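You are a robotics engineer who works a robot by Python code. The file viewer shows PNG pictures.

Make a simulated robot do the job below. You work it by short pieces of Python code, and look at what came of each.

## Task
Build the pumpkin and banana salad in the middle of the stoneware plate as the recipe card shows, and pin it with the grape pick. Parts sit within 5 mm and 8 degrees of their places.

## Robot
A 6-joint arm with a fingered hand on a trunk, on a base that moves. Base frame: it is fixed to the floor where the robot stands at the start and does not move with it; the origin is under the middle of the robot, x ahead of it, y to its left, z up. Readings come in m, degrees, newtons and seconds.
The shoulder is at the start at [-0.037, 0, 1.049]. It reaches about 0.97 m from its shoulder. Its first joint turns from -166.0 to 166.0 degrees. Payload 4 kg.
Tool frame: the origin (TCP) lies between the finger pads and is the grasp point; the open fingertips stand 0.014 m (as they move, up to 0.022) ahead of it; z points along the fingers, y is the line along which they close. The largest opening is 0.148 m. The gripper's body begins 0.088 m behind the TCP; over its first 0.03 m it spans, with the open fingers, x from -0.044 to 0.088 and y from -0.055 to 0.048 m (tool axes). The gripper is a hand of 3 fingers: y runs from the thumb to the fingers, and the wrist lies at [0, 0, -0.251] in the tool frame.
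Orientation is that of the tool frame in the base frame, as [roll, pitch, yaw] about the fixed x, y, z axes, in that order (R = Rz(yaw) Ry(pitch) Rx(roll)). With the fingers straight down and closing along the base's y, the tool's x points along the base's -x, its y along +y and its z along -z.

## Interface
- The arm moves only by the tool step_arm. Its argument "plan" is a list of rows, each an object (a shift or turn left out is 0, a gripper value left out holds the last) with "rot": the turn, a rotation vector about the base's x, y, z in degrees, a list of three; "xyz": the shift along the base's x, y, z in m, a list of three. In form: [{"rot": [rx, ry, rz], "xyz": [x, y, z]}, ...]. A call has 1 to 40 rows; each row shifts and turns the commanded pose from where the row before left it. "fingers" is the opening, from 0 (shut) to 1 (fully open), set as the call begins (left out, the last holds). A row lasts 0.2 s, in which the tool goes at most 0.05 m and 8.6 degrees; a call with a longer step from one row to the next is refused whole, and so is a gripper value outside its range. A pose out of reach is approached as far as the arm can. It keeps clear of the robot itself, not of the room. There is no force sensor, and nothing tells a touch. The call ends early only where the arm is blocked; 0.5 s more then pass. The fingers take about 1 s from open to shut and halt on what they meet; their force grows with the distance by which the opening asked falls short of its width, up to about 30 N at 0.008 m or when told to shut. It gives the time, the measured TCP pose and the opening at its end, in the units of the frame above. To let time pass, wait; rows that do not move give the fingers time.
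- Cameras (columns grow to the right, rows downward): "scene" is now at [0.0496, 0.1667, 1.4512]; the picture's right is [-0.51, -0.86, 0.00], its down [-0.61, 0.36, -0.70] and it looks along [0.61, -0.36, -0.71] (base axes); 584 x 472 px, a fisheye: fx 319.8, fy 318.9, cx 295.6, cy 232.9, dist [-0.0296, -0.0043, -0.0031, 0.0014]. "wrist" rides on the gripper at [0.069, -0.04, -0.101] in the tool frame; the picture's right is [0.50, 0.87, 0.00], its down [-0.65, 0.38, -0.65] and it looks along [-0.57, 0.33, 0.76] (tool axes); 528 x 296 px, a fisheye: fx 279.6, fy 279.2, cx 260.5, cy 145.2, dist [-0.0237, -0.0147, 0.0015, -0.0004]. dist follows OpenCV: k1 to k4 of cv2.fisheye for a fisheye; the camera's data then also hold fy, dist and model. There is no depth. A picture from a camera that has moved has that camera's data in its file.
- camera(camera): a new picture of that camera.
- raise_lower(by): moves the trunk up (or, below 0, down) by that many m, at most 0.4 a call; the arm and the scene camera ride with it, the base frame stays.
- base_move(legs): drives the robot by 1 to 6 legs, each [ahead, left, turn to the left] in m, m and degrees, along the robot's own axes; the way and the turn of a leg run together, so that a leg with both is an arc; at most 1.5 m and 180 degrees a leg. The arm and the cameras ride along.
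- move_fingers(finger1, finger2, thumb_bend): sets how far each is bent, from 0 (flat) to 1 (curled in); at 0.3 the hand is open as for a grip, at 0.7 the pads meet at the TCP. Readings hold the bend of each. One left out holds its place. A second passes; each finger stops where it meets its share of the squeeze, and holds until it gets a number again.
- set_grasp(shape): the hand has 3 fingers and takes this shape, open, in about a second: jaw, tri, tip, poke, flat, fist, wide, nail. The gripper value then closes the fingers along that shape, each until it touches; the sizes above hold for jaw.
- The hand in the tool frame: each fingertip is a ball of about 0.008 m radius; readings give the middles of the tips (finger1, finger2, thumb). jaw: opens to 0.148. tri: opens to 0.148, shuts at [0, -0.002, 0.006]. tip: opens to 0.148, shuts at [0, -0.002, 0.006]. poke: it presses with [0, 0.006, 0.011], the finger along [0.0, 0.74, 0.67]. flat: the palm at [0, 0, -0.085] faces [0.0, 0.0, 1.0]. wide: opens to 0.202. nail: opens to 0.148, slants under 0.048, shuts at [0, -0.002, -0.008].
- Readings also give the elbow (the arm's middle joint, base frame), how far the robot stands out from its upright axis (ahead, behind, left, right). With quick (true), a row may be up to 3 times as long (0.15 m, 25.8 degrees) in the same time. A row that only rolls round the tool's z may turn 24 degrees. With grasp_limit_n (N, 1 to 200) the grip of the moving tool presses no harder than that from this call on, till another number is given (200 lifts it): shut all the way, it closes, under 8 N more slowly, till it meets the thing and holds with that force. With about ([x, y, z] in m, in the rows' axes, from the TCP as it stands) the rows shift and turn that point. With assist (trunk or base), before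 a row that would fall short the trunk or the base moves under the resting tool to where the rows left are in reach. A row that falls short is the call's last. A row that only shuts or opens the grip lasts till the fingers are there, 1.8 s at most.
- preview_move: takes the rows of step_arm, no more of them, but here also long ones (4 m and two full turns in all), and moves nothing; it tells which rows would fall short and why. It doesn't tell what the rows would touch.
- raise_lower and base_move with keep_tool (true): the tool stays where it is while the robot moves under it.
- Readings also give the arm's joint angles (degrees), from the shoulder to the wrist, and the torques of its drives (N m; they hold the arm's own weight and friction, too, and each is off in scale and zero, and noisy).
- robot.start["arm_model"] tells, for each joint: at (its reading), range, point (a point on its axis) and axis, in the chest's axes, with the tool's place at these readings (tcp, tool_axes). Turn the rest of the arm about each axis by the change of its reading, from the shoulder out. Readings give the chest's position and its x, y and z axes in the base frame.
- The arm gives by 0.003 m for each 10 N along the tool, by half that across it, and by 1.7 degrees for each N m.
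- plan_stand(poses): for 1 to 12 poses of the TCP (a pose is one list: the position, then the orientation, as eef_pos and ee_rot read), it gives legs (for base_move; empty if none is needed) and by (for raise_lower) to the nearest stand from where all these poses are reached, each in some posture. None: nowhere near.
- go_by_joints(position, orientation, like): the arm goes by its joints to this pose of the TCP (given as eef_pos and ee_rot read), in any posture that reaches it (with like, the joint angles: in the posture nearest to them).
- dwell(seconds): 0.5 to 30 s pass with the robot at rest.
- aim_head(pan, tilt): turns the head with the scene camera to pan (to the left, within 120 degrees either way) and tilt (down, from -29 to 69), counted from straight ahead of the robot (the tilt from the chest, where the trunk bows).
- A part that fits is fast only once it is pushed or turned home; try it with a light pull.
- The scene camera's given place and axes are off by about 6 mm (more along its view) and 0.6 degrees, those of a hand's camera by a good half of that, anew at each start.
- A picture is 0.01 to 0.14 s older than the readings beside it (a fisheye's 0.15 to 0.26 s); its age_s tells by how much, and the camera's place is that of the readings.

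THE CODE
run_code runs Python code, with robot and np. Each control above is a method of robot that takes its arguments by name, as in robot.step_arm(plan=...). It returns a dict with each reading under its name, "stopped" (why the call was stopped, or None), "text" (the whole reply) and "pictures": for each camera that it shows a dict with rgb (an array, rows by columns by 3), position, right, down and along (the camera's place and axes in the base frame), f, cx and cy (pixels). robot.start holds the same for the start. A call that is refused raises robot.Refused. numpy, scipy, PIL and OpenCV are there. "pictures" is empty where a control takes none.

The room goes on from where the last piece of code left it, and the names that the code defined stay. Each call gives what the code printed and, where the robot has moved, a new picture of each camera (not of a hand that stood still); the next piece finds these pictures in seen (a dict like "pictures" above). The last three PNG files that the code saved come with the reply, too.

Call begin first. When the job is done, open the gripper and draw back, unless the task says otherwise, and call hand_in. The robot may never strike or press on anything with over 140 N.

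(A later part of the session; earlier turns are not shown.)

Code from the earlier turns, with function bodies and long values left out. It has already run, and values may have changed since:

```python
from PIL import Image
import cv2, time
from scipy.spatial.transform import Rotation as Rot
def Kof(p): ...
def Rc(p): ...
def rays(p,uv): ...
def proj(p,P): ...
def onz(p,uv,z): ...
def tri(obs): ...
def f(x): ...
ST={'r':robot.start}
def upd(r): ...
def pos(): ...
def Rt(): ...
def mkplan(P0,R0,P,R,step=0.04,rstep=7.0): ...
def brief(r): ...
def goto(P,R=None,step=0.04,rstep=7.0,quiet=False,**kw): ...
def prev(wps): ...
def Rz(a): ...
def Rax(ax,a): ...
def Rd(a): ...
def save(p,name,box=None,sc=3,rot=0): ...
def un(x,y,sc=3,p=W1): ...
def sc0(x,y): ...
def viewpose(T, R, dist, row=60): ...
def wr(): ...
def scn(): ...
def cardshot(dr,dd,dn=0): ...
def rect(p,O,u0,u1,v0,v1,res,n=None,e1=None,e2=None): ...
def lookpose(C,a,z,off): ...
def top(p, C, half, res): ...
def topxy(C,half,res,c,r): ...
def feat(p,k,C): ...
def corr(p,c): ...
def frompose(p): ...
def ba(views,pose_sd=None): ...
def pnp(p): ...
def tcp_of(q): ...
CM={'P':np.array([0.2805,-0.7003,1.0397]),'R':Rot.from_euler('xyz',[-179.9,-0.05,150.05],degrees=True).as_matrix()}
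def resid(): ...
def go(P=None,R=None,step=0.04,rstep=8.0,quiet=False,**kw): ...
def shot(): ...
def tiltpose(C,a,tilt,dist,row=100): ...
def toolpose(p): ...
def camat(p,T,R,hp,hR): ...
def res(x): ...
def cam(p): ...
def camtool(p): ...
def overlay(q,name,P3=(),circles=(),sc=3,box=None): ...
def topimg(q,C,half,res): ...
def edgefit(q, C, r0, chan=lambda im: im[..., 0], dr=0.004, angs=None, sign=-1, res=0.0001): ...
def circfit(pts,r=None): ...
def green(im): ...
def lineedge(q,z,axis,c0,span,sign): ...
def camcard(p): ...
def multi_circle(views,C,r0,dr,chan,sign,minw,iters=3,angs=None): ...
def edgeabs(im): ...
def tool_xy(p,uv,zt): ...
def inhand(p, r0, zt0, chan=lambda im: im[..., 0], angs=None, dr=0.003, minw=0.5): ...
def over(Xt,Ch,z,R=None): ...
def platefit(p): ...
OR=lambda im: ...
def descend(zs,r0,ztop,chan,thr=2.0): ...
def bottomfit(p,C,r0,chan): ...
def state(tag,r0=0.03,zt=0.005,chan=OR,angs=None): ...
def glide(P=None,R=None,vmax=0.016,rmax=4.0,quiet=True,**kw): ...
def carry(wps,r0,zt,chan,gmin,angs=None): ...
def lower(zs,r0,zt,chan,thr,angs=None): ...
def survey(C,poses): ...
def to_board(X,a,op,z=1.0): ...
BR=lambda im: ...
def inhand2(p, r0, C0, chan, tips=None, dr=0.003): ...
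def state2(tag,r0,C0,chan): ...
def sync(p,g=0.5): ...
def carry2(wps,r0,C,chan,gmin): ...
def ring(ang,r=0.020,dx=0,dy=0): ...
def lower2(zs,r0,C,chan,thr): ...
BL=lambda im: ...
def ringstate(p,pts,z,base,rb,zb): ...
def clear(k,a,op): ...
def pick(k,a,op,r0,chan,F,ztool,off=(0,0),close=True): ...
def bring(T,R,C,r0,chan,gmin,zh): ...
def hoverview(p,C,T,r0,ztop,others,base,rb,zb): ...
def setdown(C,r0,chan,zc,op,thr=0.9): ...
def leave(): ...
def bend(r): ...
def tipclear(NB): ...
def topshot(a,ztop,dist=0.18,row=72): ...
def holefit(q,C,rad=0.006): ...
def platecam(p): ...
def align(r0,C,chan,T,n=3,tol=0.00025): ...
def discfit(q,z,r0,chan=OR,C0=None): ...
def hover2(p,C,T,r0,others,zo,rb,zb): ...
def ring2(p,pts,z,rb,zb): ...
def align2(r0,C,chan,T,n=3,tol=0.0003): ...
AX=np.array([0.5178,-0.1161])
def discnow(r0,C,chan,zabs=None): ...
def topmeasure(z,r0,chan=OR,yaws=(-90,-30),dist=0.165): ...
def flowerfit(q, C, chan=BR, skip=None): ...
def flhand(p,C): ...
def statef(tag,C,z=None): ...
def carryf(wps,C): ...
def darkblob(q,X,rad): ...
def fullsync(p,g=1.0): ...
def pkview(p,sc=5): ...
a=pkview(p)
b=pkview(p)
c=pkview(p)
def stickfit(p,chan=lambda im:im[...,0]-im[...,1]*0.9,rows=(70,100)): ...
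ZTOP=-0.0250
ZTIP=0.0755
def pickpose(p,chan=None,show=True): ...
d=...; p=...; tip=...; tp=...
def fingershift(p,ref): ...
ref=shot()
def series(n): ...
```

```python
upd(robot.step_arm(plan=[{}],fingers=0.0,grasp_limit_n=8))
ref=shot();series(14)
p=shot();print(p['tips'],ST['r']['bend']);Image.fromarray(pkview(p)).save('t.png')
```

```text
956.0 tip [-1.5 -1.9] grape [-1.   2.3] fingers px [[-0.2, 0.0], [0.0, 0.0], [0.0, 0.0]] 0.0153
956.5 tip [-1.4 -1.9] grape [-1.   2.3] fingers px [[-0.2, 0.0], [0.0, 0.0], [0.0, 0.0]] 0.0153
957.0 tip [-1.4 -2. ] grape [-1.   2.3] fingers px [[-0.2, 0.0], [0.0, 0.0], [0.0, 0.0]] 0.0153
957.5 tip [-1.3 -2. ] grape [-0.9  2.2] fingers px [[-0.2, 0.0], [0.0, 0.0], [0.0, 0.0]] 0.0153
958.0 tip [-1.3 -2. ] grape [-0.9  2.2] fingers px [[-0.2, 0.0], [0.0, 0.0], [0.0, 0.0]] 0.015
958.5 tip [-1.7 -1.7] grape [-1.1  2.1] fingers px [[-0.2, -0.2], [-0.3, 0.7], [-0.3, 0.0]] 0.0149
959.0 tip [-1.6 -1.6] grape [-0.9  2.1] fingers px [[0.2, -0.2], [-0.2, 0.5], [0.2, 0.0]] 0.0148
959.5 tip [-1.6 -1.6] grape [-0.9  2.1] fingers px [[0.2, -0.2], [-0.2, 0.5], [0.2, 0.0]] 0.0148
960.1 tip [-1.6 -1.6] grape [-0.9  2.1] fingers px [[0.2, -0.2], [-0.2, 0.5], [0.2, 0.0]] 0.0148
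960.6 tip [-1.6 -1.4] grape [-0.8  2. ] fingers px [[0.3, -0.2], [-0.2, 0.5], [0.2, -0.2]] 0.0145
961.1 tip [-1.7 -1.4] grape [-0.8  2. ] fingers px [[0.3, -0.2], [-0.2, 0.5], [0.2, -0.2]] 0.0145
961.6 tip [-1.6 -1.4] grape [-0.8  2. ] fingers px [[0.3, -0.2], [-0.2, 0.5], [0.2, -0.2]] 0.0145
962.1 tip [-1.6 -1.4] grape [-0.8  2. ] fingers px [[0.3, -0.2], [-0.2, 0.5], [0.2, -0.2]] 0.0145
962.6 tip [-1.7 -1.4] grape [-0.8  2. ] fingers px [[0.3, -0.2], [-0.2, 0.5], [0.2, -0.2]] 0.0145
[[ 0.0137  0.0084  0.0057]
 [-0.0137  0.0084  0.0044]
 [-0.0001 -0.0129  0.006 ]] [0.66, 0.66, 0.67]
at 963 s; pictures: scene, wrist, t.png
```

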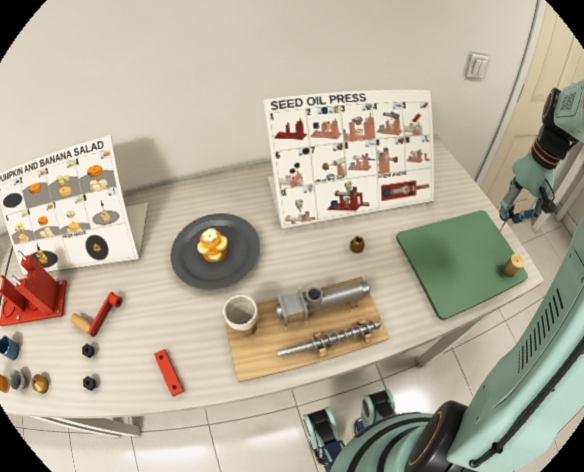

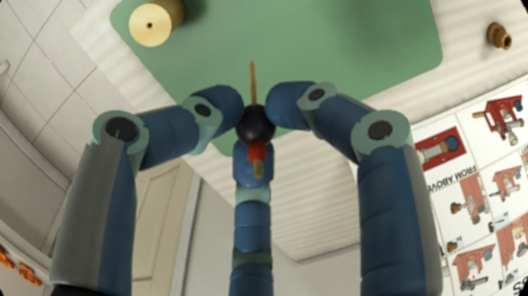

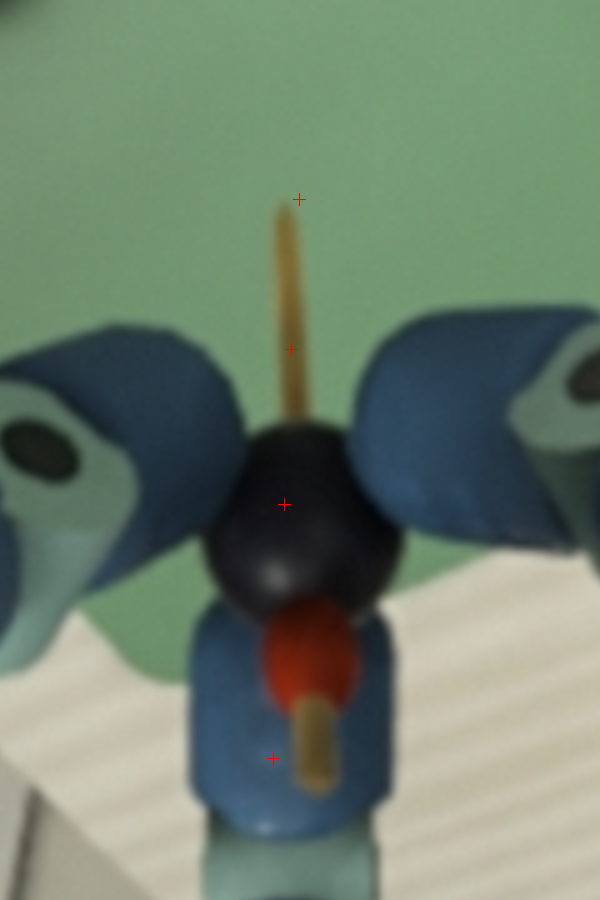

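```python
for P in [(0.44,-0.55,1.033),(0.455,-0.27,1.033),(AX[0]+0.025,AX[1]-0.06,1.02)]:
    glide(P);p=shot();fullsync(p,0.4);print(resid(),ST['r']['finger_gap'])
    assert ST['r']['finger_gap']>0.010
for i in range(4):
    p=shot();tip,tp,d=pickpose(p)
overlay(camtool(p),'t.png',[tip,tp,tp+d*0.0315],[(tp+d*0.0315,0.009,'v')],sc=5,box=(150,0,380,200))
```

```text
(array([-0.0756,  0.4506,  0.0175]), array([-0.0142,  0.0464,  0.0808])) 0.0145
(array([-0.8213, -0.7547, -0.3452]), array([ 0.0573,  0.0299, -0.0127])) 0.0147
(array([ 0.5627,  0.4431, -0.0883]), array([0.0191, 0.0266, 0.0677])) 0.0143
px [250.8   60.95] [258.04 174.94] tip [-1.94 -1.58 75.5 ] top [ -0.1   3.8 -25. ] tilt [-1.05 -3.06] gap 0.0143
px [250.88  60.94] [258.05 174.98] tip [-1.9  -1.53 75.5 ] top [ -0.11   3.81 -25.  ] tilt [-1.02 -3.04] gap 0.0143
px [250.82  60.99] [258.03 174.95] tip [-1.96 -1.55 75.5 ] top [ -0.1   3.8 -25. ] tilt [-1.06 -3.04] gap 0.0143
px [250.8   61.28] [258.06 174.94] tip [-2.15 -1.46 75.5 ] top [ -0.09   3.81 -25.  ] tilt [-1.17 -3.  ] gap 0.0143
at 978 s; pictures: scene, wrist, t.png
```

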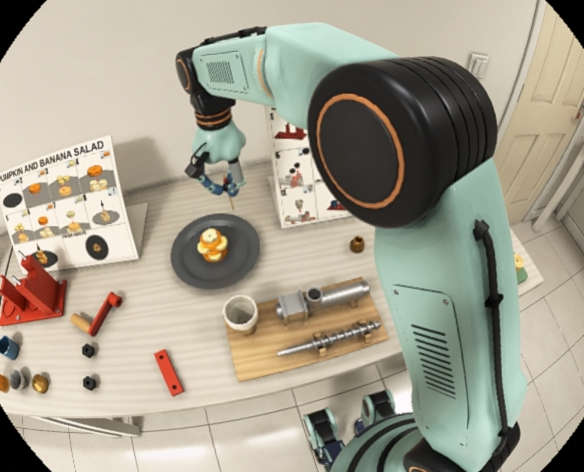

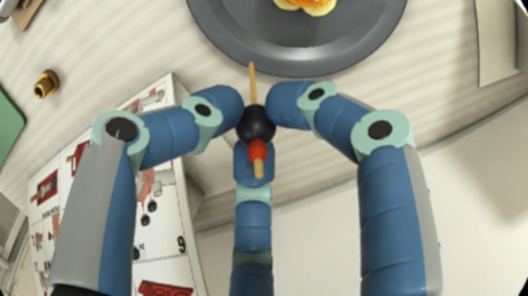

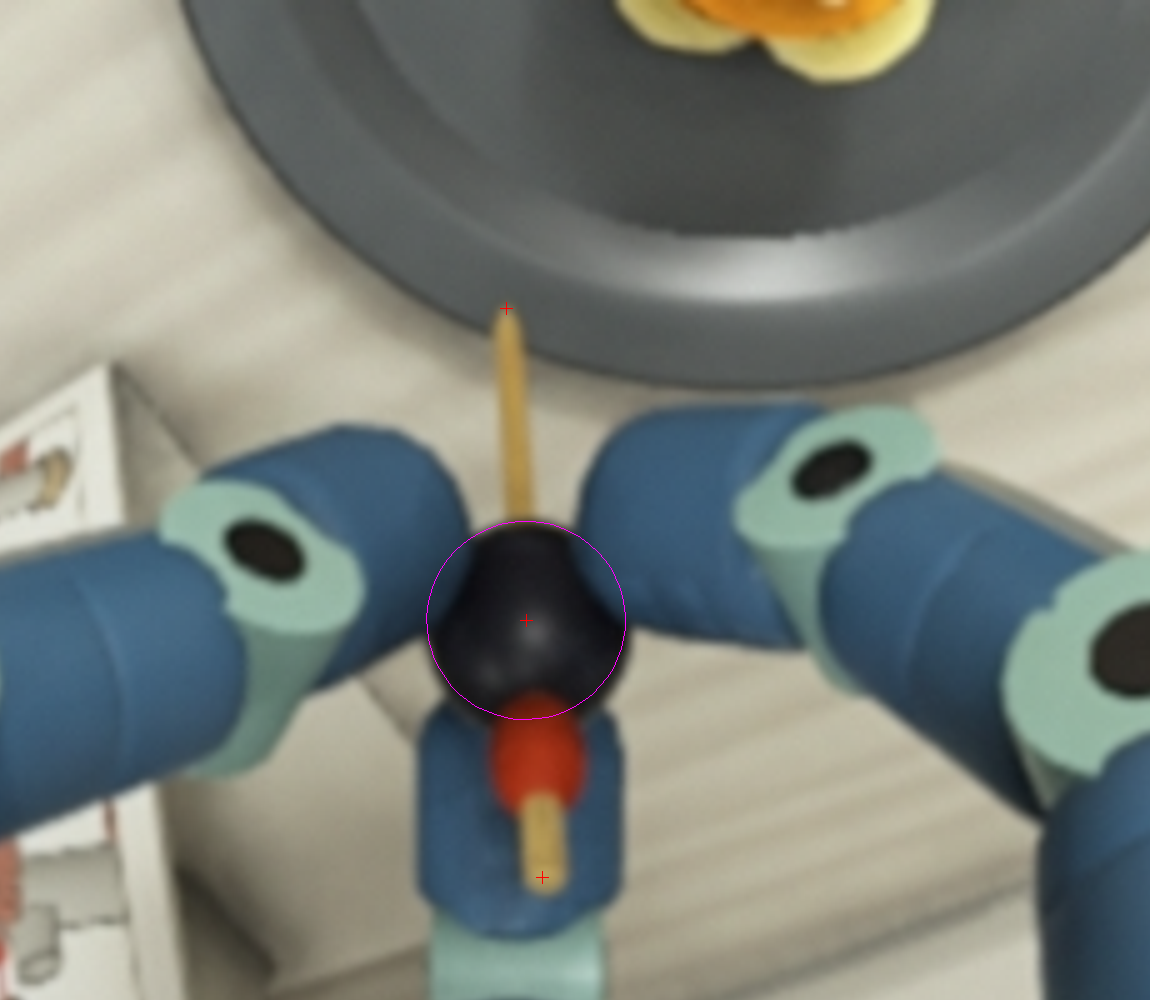

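```python
ZTOP=-0.0259;ZTIP=0.075
tip,tp,d=pickpose(p)
def upright(d,R):
    v=R@d;ax=np.cross(v,[0,0,-1.]);return Rot.from_rotvec(ax/np.linalg.norm(ax)*np.arcsin(np.linalg.norm(ax))).as_matrix()@R
RU=upright(d,Rd(-60));print(RU@d)
HOLE=np.array([AX[0]-0.0007,AX[1]-0.0002,0.915])
glide(HOLE+[0,0,0.025]-RU@tip,RU,vmax=0.012,rmax=1.0);p=shot();fullsync(p,0.5)
glide(HOLE+[0,0,0.008]-RU@tip,RU,vmax=0.006);p=shot();print(resid())
q,Tp,Rp=platecam(p);F=flowerfit(q,HOLE,lambda im:im[...,2],skip=lambda a:abs((a+30+180)%360-180)<15)
print('flower',((F[0][:2]-AX)*1000).round(2),F[1:],'TCP',Tp,'tip',((Tp+Rp@tip-[*AX,0.915])*1000).round(2),'dir',np.degrees(Rp@d)[:2])
overlay(q,'t.png',[Tp+Rp@tip,Tp+Rp@tp,F[0]],[(F[0],0.0035),(F[0],0.017)],sc=8,box=(200,10,310,190))
```

```text
px [250.8   61.28] [258.06 174.94] tip [-1.95 -1.55 75.  ] top [  0.74   3.33 -25.9 ] tilt [-1.53 -2.77] gap 0.0143
[-0.  0. -1.]
(array([ 0.5738, -0.0182,  0.8873]), array([-0.3062, -0.3262,  0.0601]))
flower [-0.69 -0.63] (np.float64(1.3687357436873526), array([0.0094, 0.0078]), np.float64(0.00020586494751682893)) TCP [ 0.5159 -0.1183  0.9988] tip [ 0.16 -1.3   8.79] dir [ 0.1942 -0.1623]
at 982 s; pictures: scene, wrist, t.png
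```

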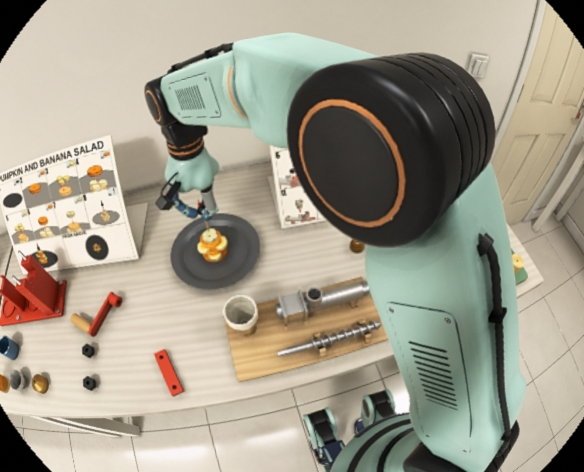

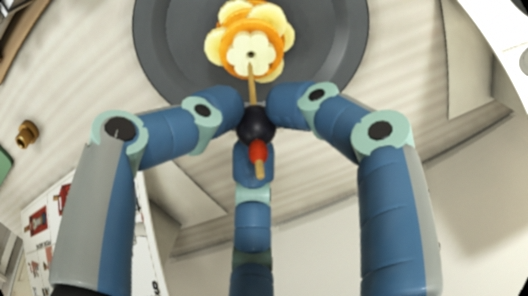

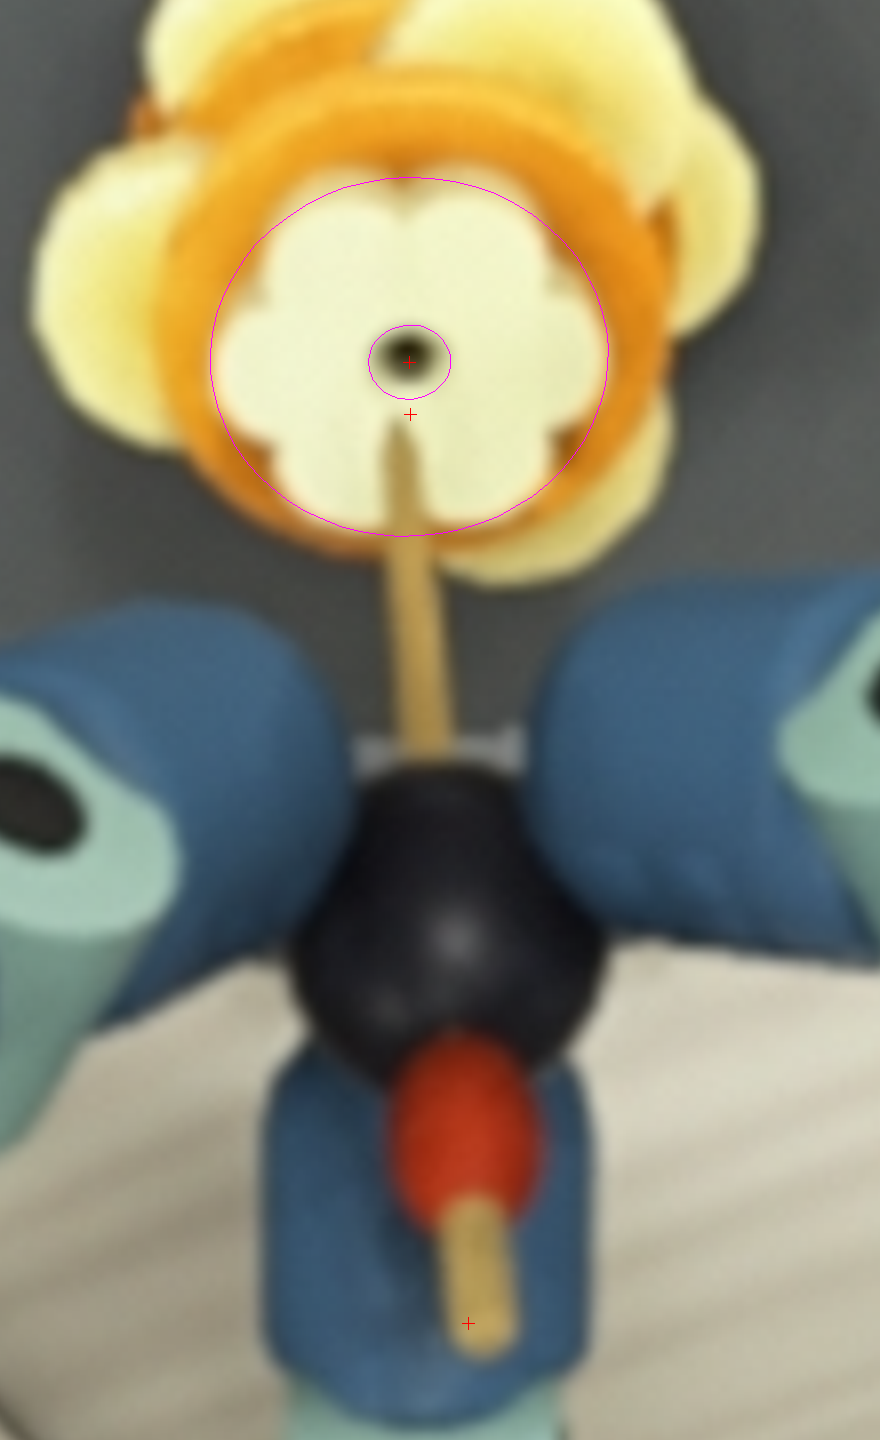

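```python
def stickfit2(p,c0=250.0):
    im=p['rgb'].astype(np.float32);g=-im[...,2]
    def prof(r,c,hw=6):
        c=int(round(c));s=g[r,c-hw:c+hw+1];s=s-0.5*(s[:2].mean()+s[-2:].mean());s=np.clip(s,0,None);w=np.clip(s-0.25*s.max(),0,None)
        return c-hw+(w*np.arange(len(s))).sum()/max(w.sum(),1e-6),s[hw-3:hw+4].sum()
    _,b=stickfit(p)
    c=prof(70,c0)[0];c=np.mean([prof(r,c)[0] for r in (68,69,70,71)]);sl=(b[0]-c)/(b[1]-69.5)
    rr=np.arange(71,56,-1);A=np.array([prof(r,c+sl*(r-69.5))[1] for r in rr]);lv=0.25*A[:3].mean();i=np.argmax(A<lv);rt=rr[i-1]-(A[i-1]-lv)/(A[i-1]-A[i])
    return np.array([c+sl*(rt-69.5),rt]),b
def pickstate(show=True):
    p=shot();a,b=stickfit2(p);tip=tool_xy(p,a,ZTIP);tp=tool_xy(p,b,ZTOP);d=(tip-tp)/np.linalg.norm(tip-tp)
    q,Tp,Rp=platecam(p);F=flowerfit(q,HOLE,lambda im:im[...,2],skip=lambda a:abs((a+30+180)%360-180)<15)
    e=Tp+Rp@tip-F[0]
    print('px',a.round(2),b.round(2),'tip-hole mm',(e*1000).round(2),'lean',np.degrees(Rp@d)[:2].round(2),'flower',((F[0][:2]-AX)*1000).round(2),'gap',ST['r']['finger_gap'],ST['r']['joint torques'][1])
    overlay(q,'t.png',[Tp+Rp@tip,Tp+Rp@tp,F[0]],[(F[0],0.0035),(F[0],0.017)],sc=8,box=(200,10,310,190))
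    return p,tip,tp,d,e,Rp
for i in range(3): p,tip,tp,d,e,Rp=pickstate()
Rn=upright(d,Rp)@Rp.T@CM['R']
Pt=CM['P']+CM['R']@tip-[e[0],e[1],0]+[0.0003,0.0001,0.002]
glide(Pt-Rn@tip,Rn,vmax=0.004,rmax=1.0)
for i in range(2): p,tip,tp,d,e,Rp=pickstate()
```

```text
px [250.11  61.7 ] [258.23 175.47] tip-hole mm [ 0.9  -1.21  8.84] lean [ 0.06 -0.42] flower [-0.78 -0.62] gap 0.0154 -28.82
px [250.12  61.66] [258.25 175.48] tip-hole mm [ 0.89 -1.2   8.85] lean [ 0.04 -0.41] flower [-0.79 -0.62] gap 0.0154 -28.72
px [250.12  61.65] [258.23 175.49] tip-hole mm [ 0.88 -1.19  8.86] lean [ 0.04 -0.41] flower [-0.73 -0.66] gap 0.0154 -28.93
px [250.25  60.4 ] [258.26 176.42] tip-hole mm [-0.91  0.54 10.44] lean [-0.57  0.42] flower [-0.67 -0.41] gap 0.0148 -28.36
px [250.25  60.43] [258.27 176.41] tip-hole mm [-0.86  0.5  10.46] lean [-0.56  0.41] flower [-0.7  -0.39] gap 0.0148 -28.65
at 986 s; pictures: scene, wrist, t.png
```

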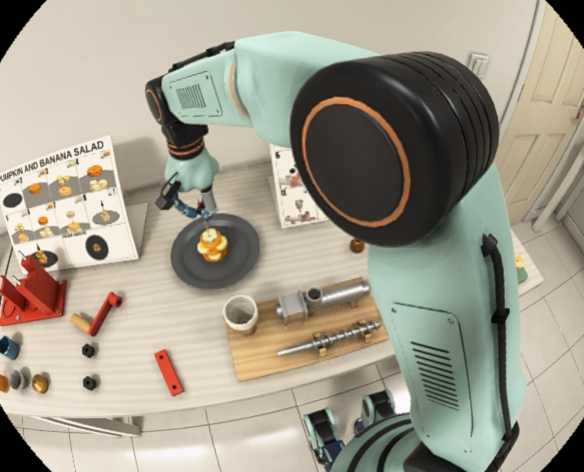

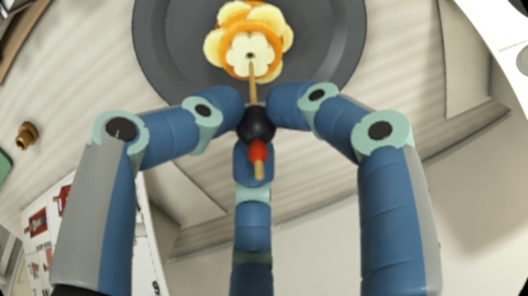

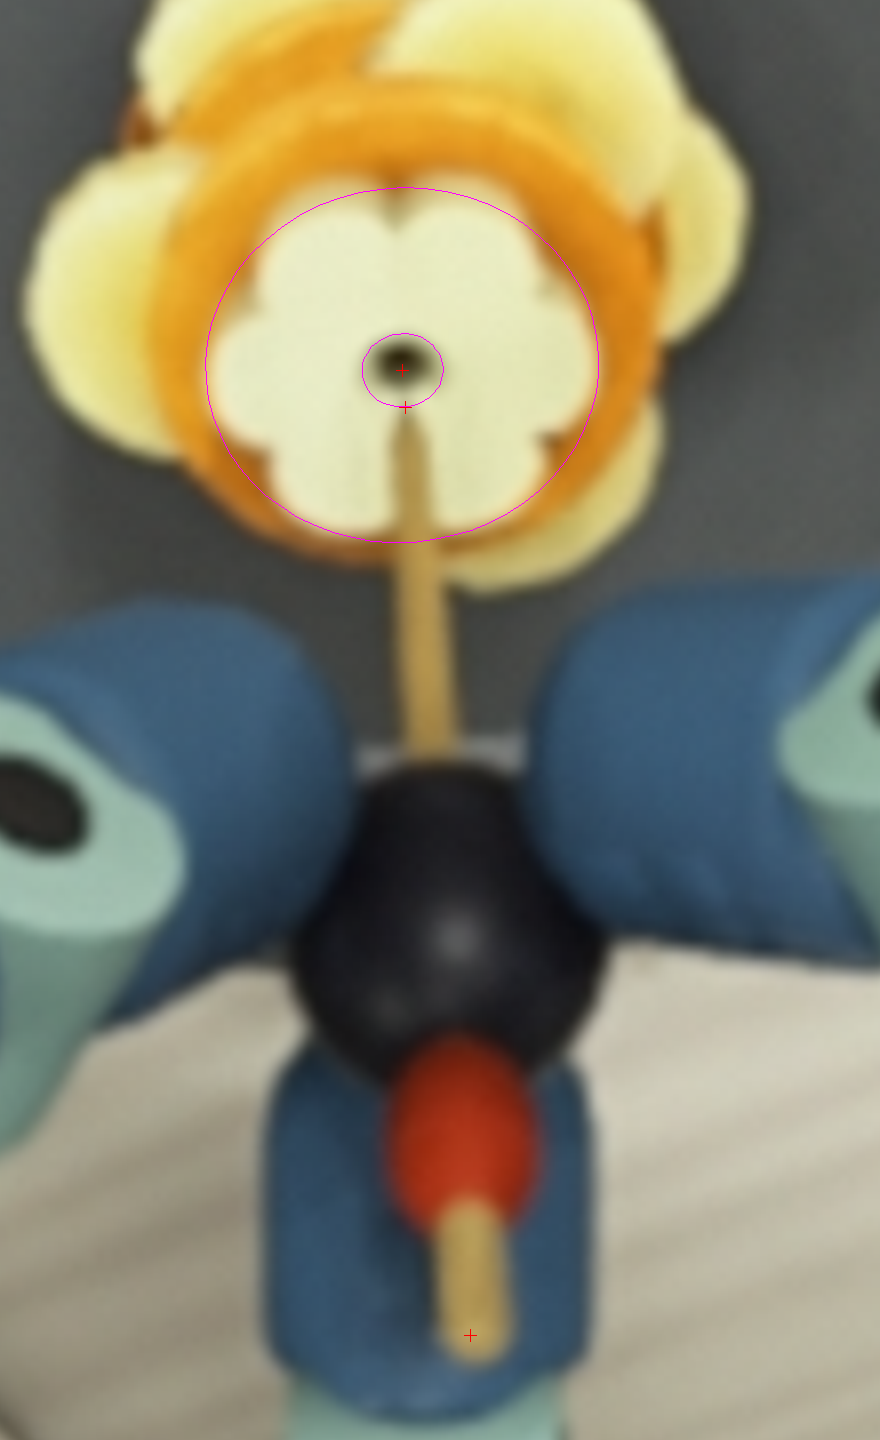

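```python
glide(CM['P']+[0.0007,0.0,-0.005],vmax=0.004)
p,tip,tp,d,e,Rp=pickstate()
assert np.hypot(e[0],e[1])<0.002
glide(CM['P']+[-e[0]*0.5,-e[1]*0.5,-0.006],vmax=0.003)
def insview(p):
    q,Tp,Rp=platecam(p);F=flowerfit(q,HOLE,lambda im:im[...,2],skip=lambda a:abs((a+30+180)%360-180)<15)
    _,b=stickfit(p);tp=Tp+Rp@tool_xy(p,b,ZTOP);x,e=discfit(q,0.9065,0.023)
    print('TCP',Tp,'tipz %.4f'%(Tp[2]-ZTIP),'top off',((tp[:2]-AX)*1000).round(2),'top px',b.round(1),'flower',((F[0][:2]-AX)*1000).round(2),round(F[1],1),'gap',ST['r']['finger_gap'],'tq',ST['r']['joint torques'][1],ST['r']['joint torques'][3])
    return np.array(overlay(q,None,[[*AX,0.915]],sc=6,box=(205,20,305,190)))
p=shot();Image.fromarray(insview(p)).save('t.png')
```

```text
px [249.56  54.61] [257.87 175.34] tip-hole mm [-3.8   2.4   5.54] lean [-2.38  1.34] flower [-0.63 -0.48] gap 0.0149 -29.12
Traceback (most recent call last):
  File "code98", line 4, in <module>
    assert np.hypot(e[0],e[1])<0.002
           ^^^^^^^^^^^^^^^^^^^^^^^^^
AssertionError
at 988 s; pictures: scene, wrist, t.png
```

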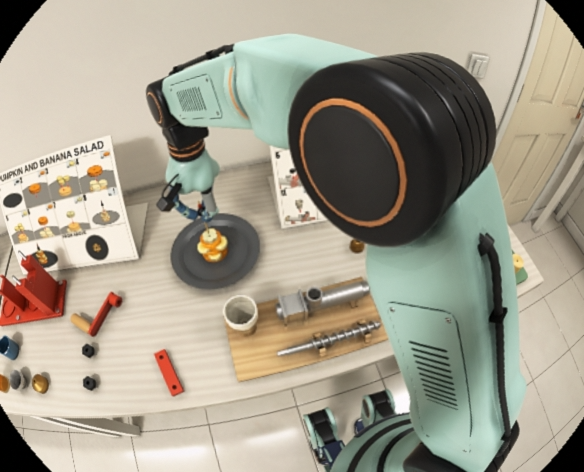

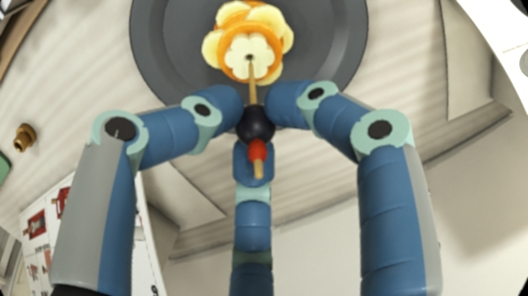

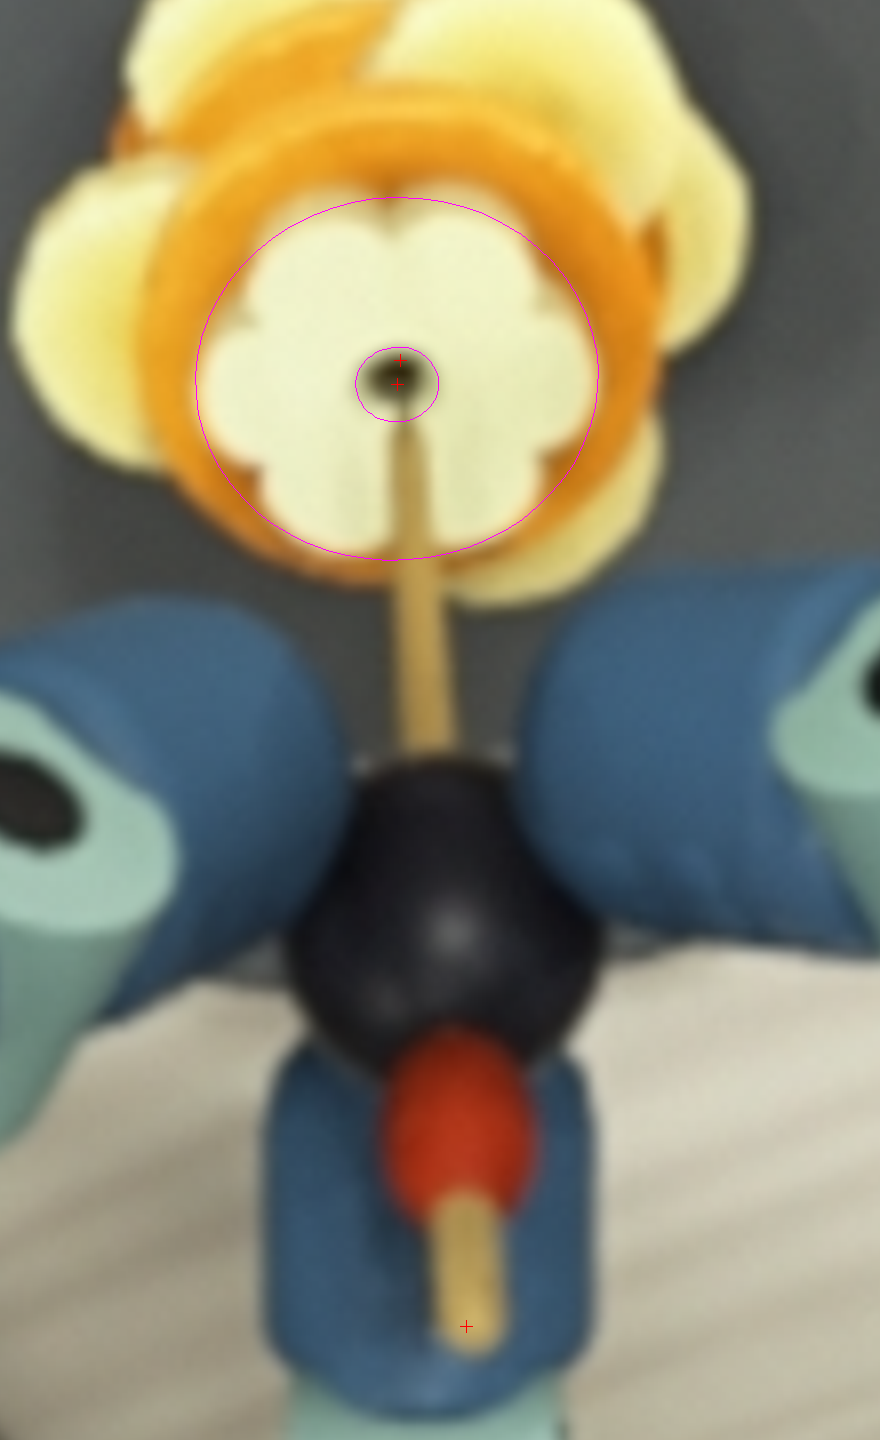

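```python
def insview(p):
    q,Tp,Rp=platecam(p);F=flowerfit(q,HOLE,lambda im:im[...,2],skip=lambda a:abs((a+30+180)%360-180)<15)
    _,b=stickfit(p);tp=Tp+Rp@tool_xy(p,b,ZTOP)
    print('TCP',Tp,'tipz %.4f'%(Tp[2]-ZTIP),'top off',((tp[:2]-AX)*1000).round(2),'top px',b.round(1),'flower',((F[0][:2]-AX)*1000).round(2),round(F[1],1),'gap',ST['r']['finger_gap'],'tq',ST['r']['joint torques'][1],ST['r']['joint torques'][3])
    return np.array(overlay(q,None,[[*AX,0.915]],sc=5,box=(205,20,305,190)))
ims=[];t0=None
for dz in [0.004,0.004,0.004,0.004]:
    glide(CM['P']-[0,0,dz],vmax=0.003);p=shot();ims.append(insview(p));tq=ST['r']['joint torques'][1]
    t0=tq if t0 is None else min(t0,tq)
    if tq-t0>1.2: break
Image.fromarray(np.hstack(ims)).save('t.png')
```

```text
TCP [ 0.5159 -0.1172  0.992 ] tipz 0.9170 top off [ 0.05 -0.3 ] top px [258.  175.5] flower [-0.59 -0.46] 1.6 gap 0.0147 tq -29.26 -5.47
TCP [ 0.5161 -0.1171  0.9873] tipz 0.9123 top off [ 0.28 -0.25] top px [258.  175.6] flower [-0.61 -0.48] 1.4 gap 0.0147 tq -29.52 -5.42
TCP [ 0.5161 -0.1172  0.983 ] tipz 0.9080 top off [ 0.27 -0.21] top px [258.1 175.5] flower [-0.46 -0.4 ] 1.3 gap 0.0147 tq -29.35 -4.95
TCP [ 0.516  -0.1172  0.979 ] tipz 0.9040 top off [ 0.13 -0.24] top px [258.1 175.6] flower [-0.31 -0.38] 1.7 gap 0.0147 tq -29.42 -5.28
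at 995 s; pictures: scene, wrist, t.png
```

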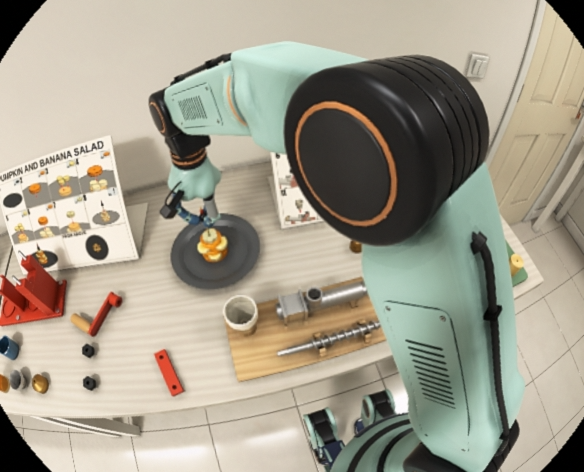

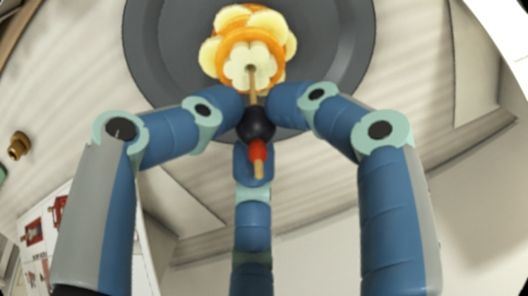

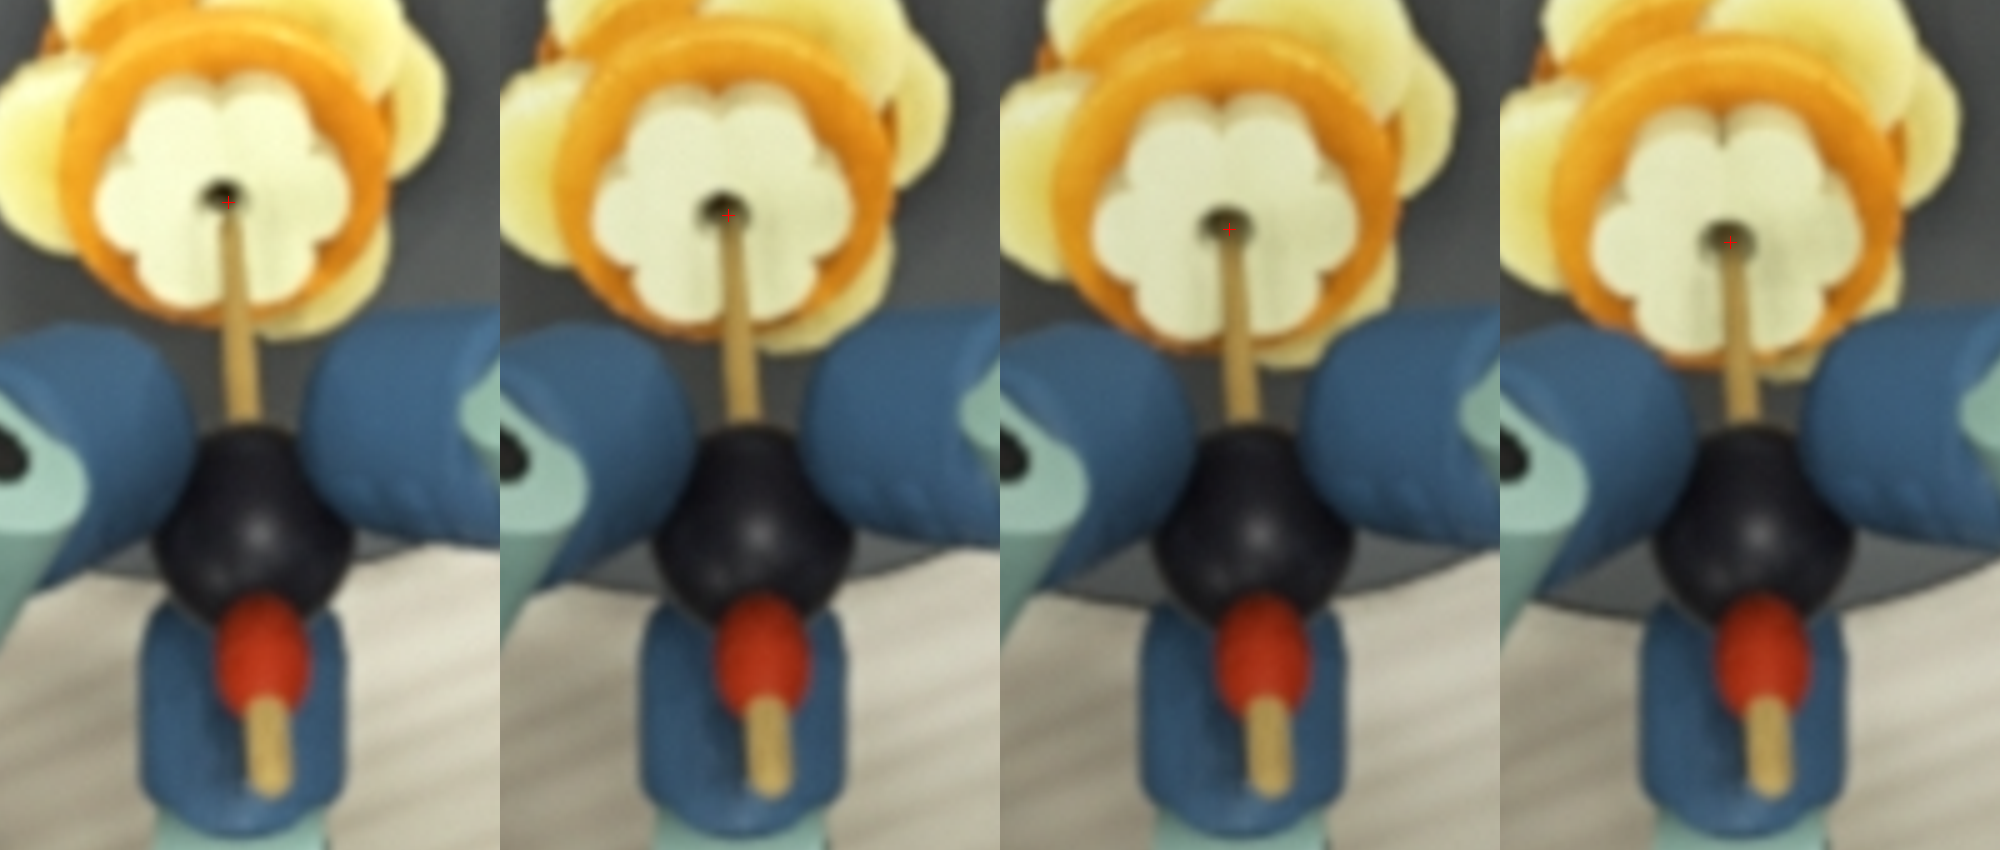

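```python
ims=[];t0=None
for i in range(9):
    glide(CM['P']-[0,0,0.004],vmax=0.003);p=shot();im=insview(p);tq=ST['r']['joint torques'][1]
    if i%3==2: ims.append(im)
    t0=tq if t0 is None else min(t0,tq)
    if tq-t0>1.5: ims.append(im);break
Image.fromarray(np.hstack(ims)).save('t.png')
```

```text
TCP [ 0.516  -0.1171  0.9751] tipz 0.9001 top off [ 0.14 -0.29] top px [257.8 175.7] flower [-1.1   0.21] 5.2 gap 0.0146 tq -29.09 -5.2
TCP [ 0.516  -0.1171  0.9707] tipz 0.8957 top off [-0.   -0.31] top px [257.4 175.5] flower [-1.06  0.29] -1.6 gap 0.0141 tq -29.21 -5.04
TCP [ 0.5161 -0.1171  0.9663] tipz 0.8913 top off [ 0.08 -0.32] top px [257.5 175.5] flower [-2.61  1.29] 1.8 gap 0.0141 tq -29.45 -5.23
TCP [ 0.5159 -0.1179  0.9627] tipz 0.8877 top off [ 0.2 -0.8] top px [258.5 175.6] flower [-2.52  0.69] 1.5 gap 0.015 tq -29.09 -5.2
TCP [ 0.5161 -0.1173  0.9589] tipz 0.8839 top off [ 0.41 -0.25] top px [258.5 175.6] flower [-3.18  0.92] 1.4 gap 0.015 tq -29.08 -4.91
TCP [ 0.5161 -0.1174  0.9546] tipz 0.8796 top off [ 0.25 -0.33] top px [258.3 175.5] flower [-2.97  0.85] 1.2 gap 0.0148 tq -29.4 -5.18
TCP [ 0.5153 -0.117   0.9498] tipz 0.8748 top off [-0.59  0.04] top px [258.3 175.4] flower [-3.48  1.11] 1.3 gap 0.0148 tq -29.14 -5.17
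TCP [ 0.5161 -0.1173  0.9451] tipz 0.8701 top off [ 0.28 -0.31] top px [258.3 175.5] flower [-0.06  1.1 ] 15.6 gap 0.0148 tq -29.98 -4.92
TCP [ 0.5152 -0.1171  0.9408] tipz 0.8658 top off [-0.64 -0.54] top px [257.3 175.9] flower [-0.68  0.24] 13.0 gap 0.0147 tq -29.97 -5.0
at 1013 s; pictures: scene, wrist, t.png
```

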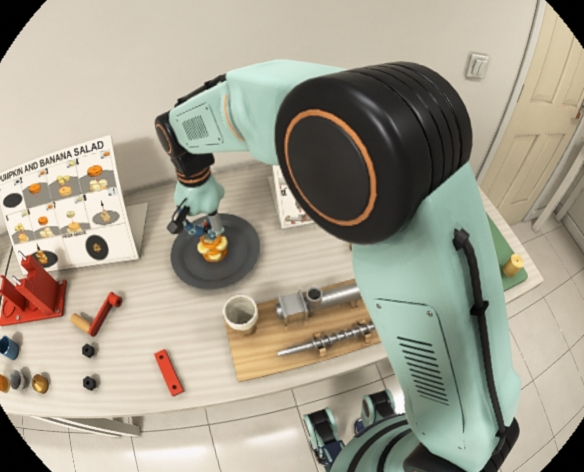

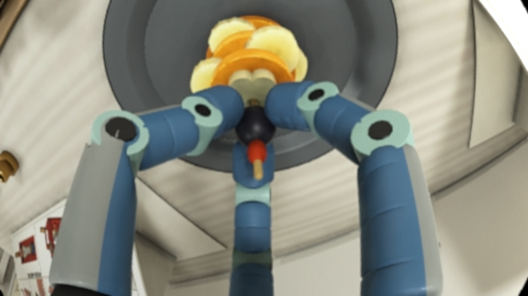

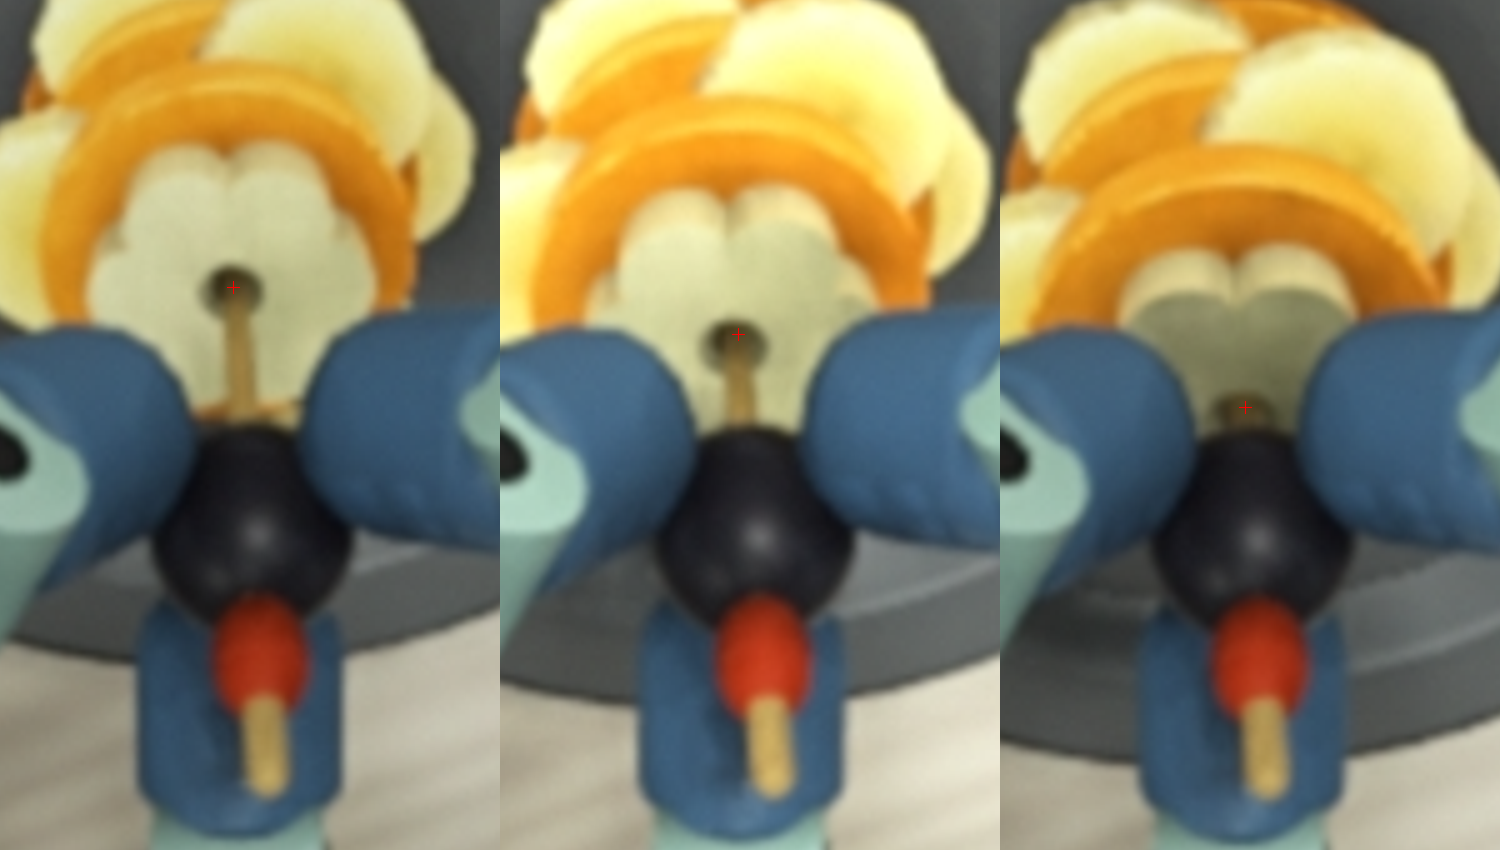

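```python
def ins2(p):
    q,Tp,Rp=platecam(p);_,b=stickfit(p)
    print('cmd z %.4f'%CM['P'][2],'TCP',Tp,'tipz %.4f'%(Tp[2]-ZTIP),'top px',b.round(1),'gap',ST['r']['finger_gap'],'tq',ST['r']['joint torques'][1],ST['r']['joint torques'][3])
    return np.array(overlay(q,None,[],sc=5,box=(205,20,305,190))),b
ims=[];t0=None;b0=None
for i in range(10):
    glide(CM['P']-[0,0,0.0015],vmax=0.003);p=shot();im,b=ins2(p);tq=ST['r']['joint torques'][1];ims.append(im)
    t0=tq if t0 is None else min(t0,tq);b0=b if b0 is None else b0
    if tq-t0>2.0 or b[1]-b0[1]>3: break
Image.fromarray(np.hstack([ims[0]]+ims[-2:])).save('t.png')
```

```text
cmd z 0.9415 TCP [ 0.5152 -0.1171  0.9399] tipz 0.8649 top px [257.3 176. ] gap 0.0147 tq -29.67 -5.03
cmd z 0.9400 TCP [ 0.5161 -0.1174  0.9388] tipz 0.8638 top px [257.5 176.3] gap 0.0147 tq -29.62 -5.05
cmd z 0.9385 TCP [ 0.5162 -0.1174  0.9368] tipz 0.8618 top px [257.4 176.1] gap 0.0147 tq -29.79 -5.1
cmd z 0.9370 TCP [ 0.5162 -0.1174  0.9358] tipz 0.8608 top px [257.6 176.3] gap 0.0163 tq -29.6 -5.09
cmd z 0.9355 TCP [ 0.5157 -0.1174  0.9339] tipz 0.8589 top px [258.4 176.9] gap 0.0164 tq -29.88 -5.2
cmd z 0.9340 TCP [ 0.5157 -0.1174  0.9326] tipz 0.8576 top px [258.3 177.2] gap 0.0164 tq -29.22 -5.05
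cmd z 0.9325 TCP [ 0.5155 -0.1177  0.9325] tipz 0.8575 top px [258.3 176.8] gap 0.0163 tq -25.47 -4.09
at 1022 s; pictures: scene, wrist, t.png
```

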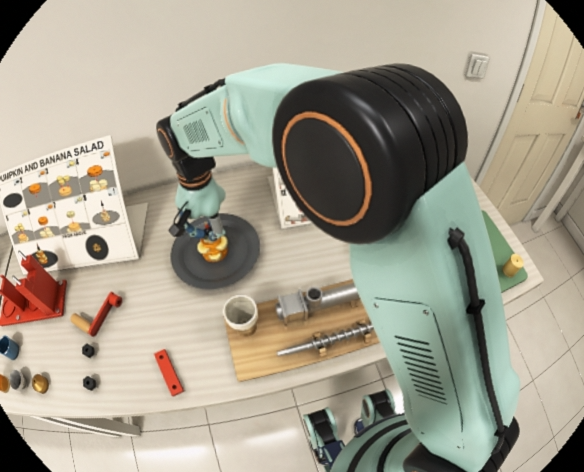

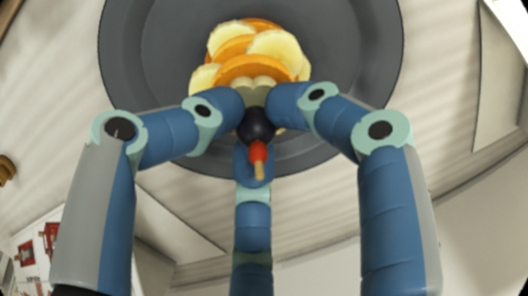

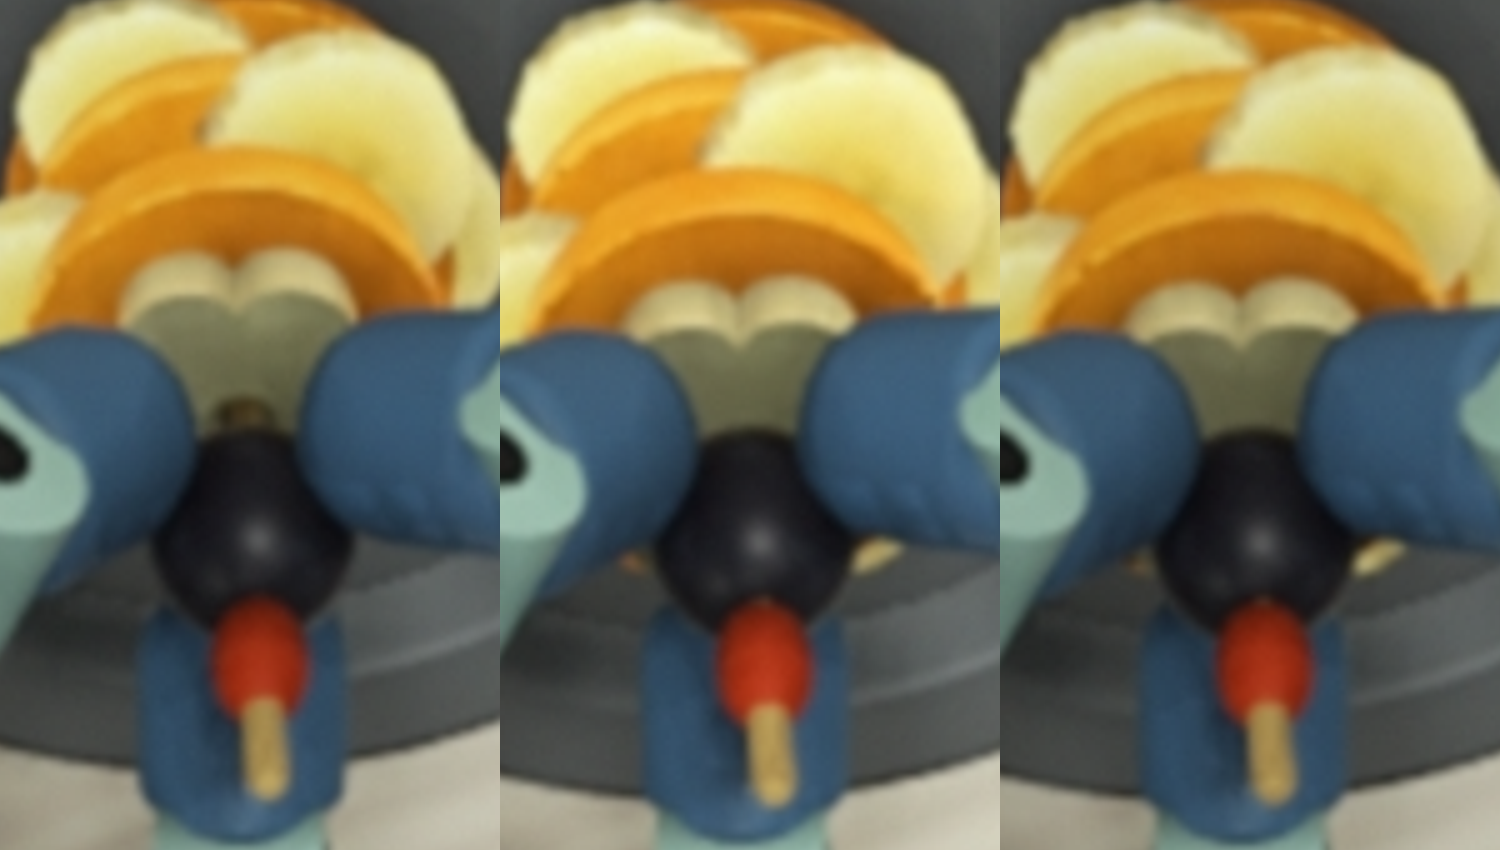

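```python
glide(CM['P']+[0,0,0.0012]);p=shot();ins2(p)
upd(robot.step_arm(plan=[{}],fingers=0.3));p=shot();a,b=ins2(p)
upd(robot.step_arm(plan=[{}],fingers=0.6))
glide(CM['P']+[0,0,0.075],vmax=0.01);p=shot();fullsync(p,0.7)
upd(robot.step_arm(plan=[{}],fingers=1.0))
SV=[]
for a_,t,dist in [(-60,22,0.235),(-10,22,0.235)]:
    P,R=tiltpose(np.array([*AX,0.90]),a_,t,dist,95);print(P)
    tips=P+np.array([[0.071,0.041,0.006],[-0.071,0.041,0.006],[0,-0.082,0.006]])@R.T;print(tips)
Image.fromarray(a).save('t.png')
```

```text
cmd z 0.9337 TCP [ 0.5153 -0.1177  0.9329] tipz 0.8579 top px [258.1 176.3] gap 0.0149 tq -26.73 -4.12
cmd z 0.9337 TCP [ 0.5156 -0.1171  0.932 ] tipz 0.8570 top px [258.3 174.7] gap 0.0456 tq -29.76 -5.12
[ 0.4495 -0.0816  0.9797]
[[ 0.4541 -0.0022  0.9588]
 [ 0.5173 -0.1207  1.0049]
 [ 0.383  -0.1252  0.9588]]
[ 0.4475 -0.1462  0.9797]
[[ 0.3896 -0.0917  0.9588]
 [ 0.521  -0.1194  1.0049]
 [ 0.4382 -0.2252  0.9588]]
at 1029 s; pictures: scene, wrist, t.png
```

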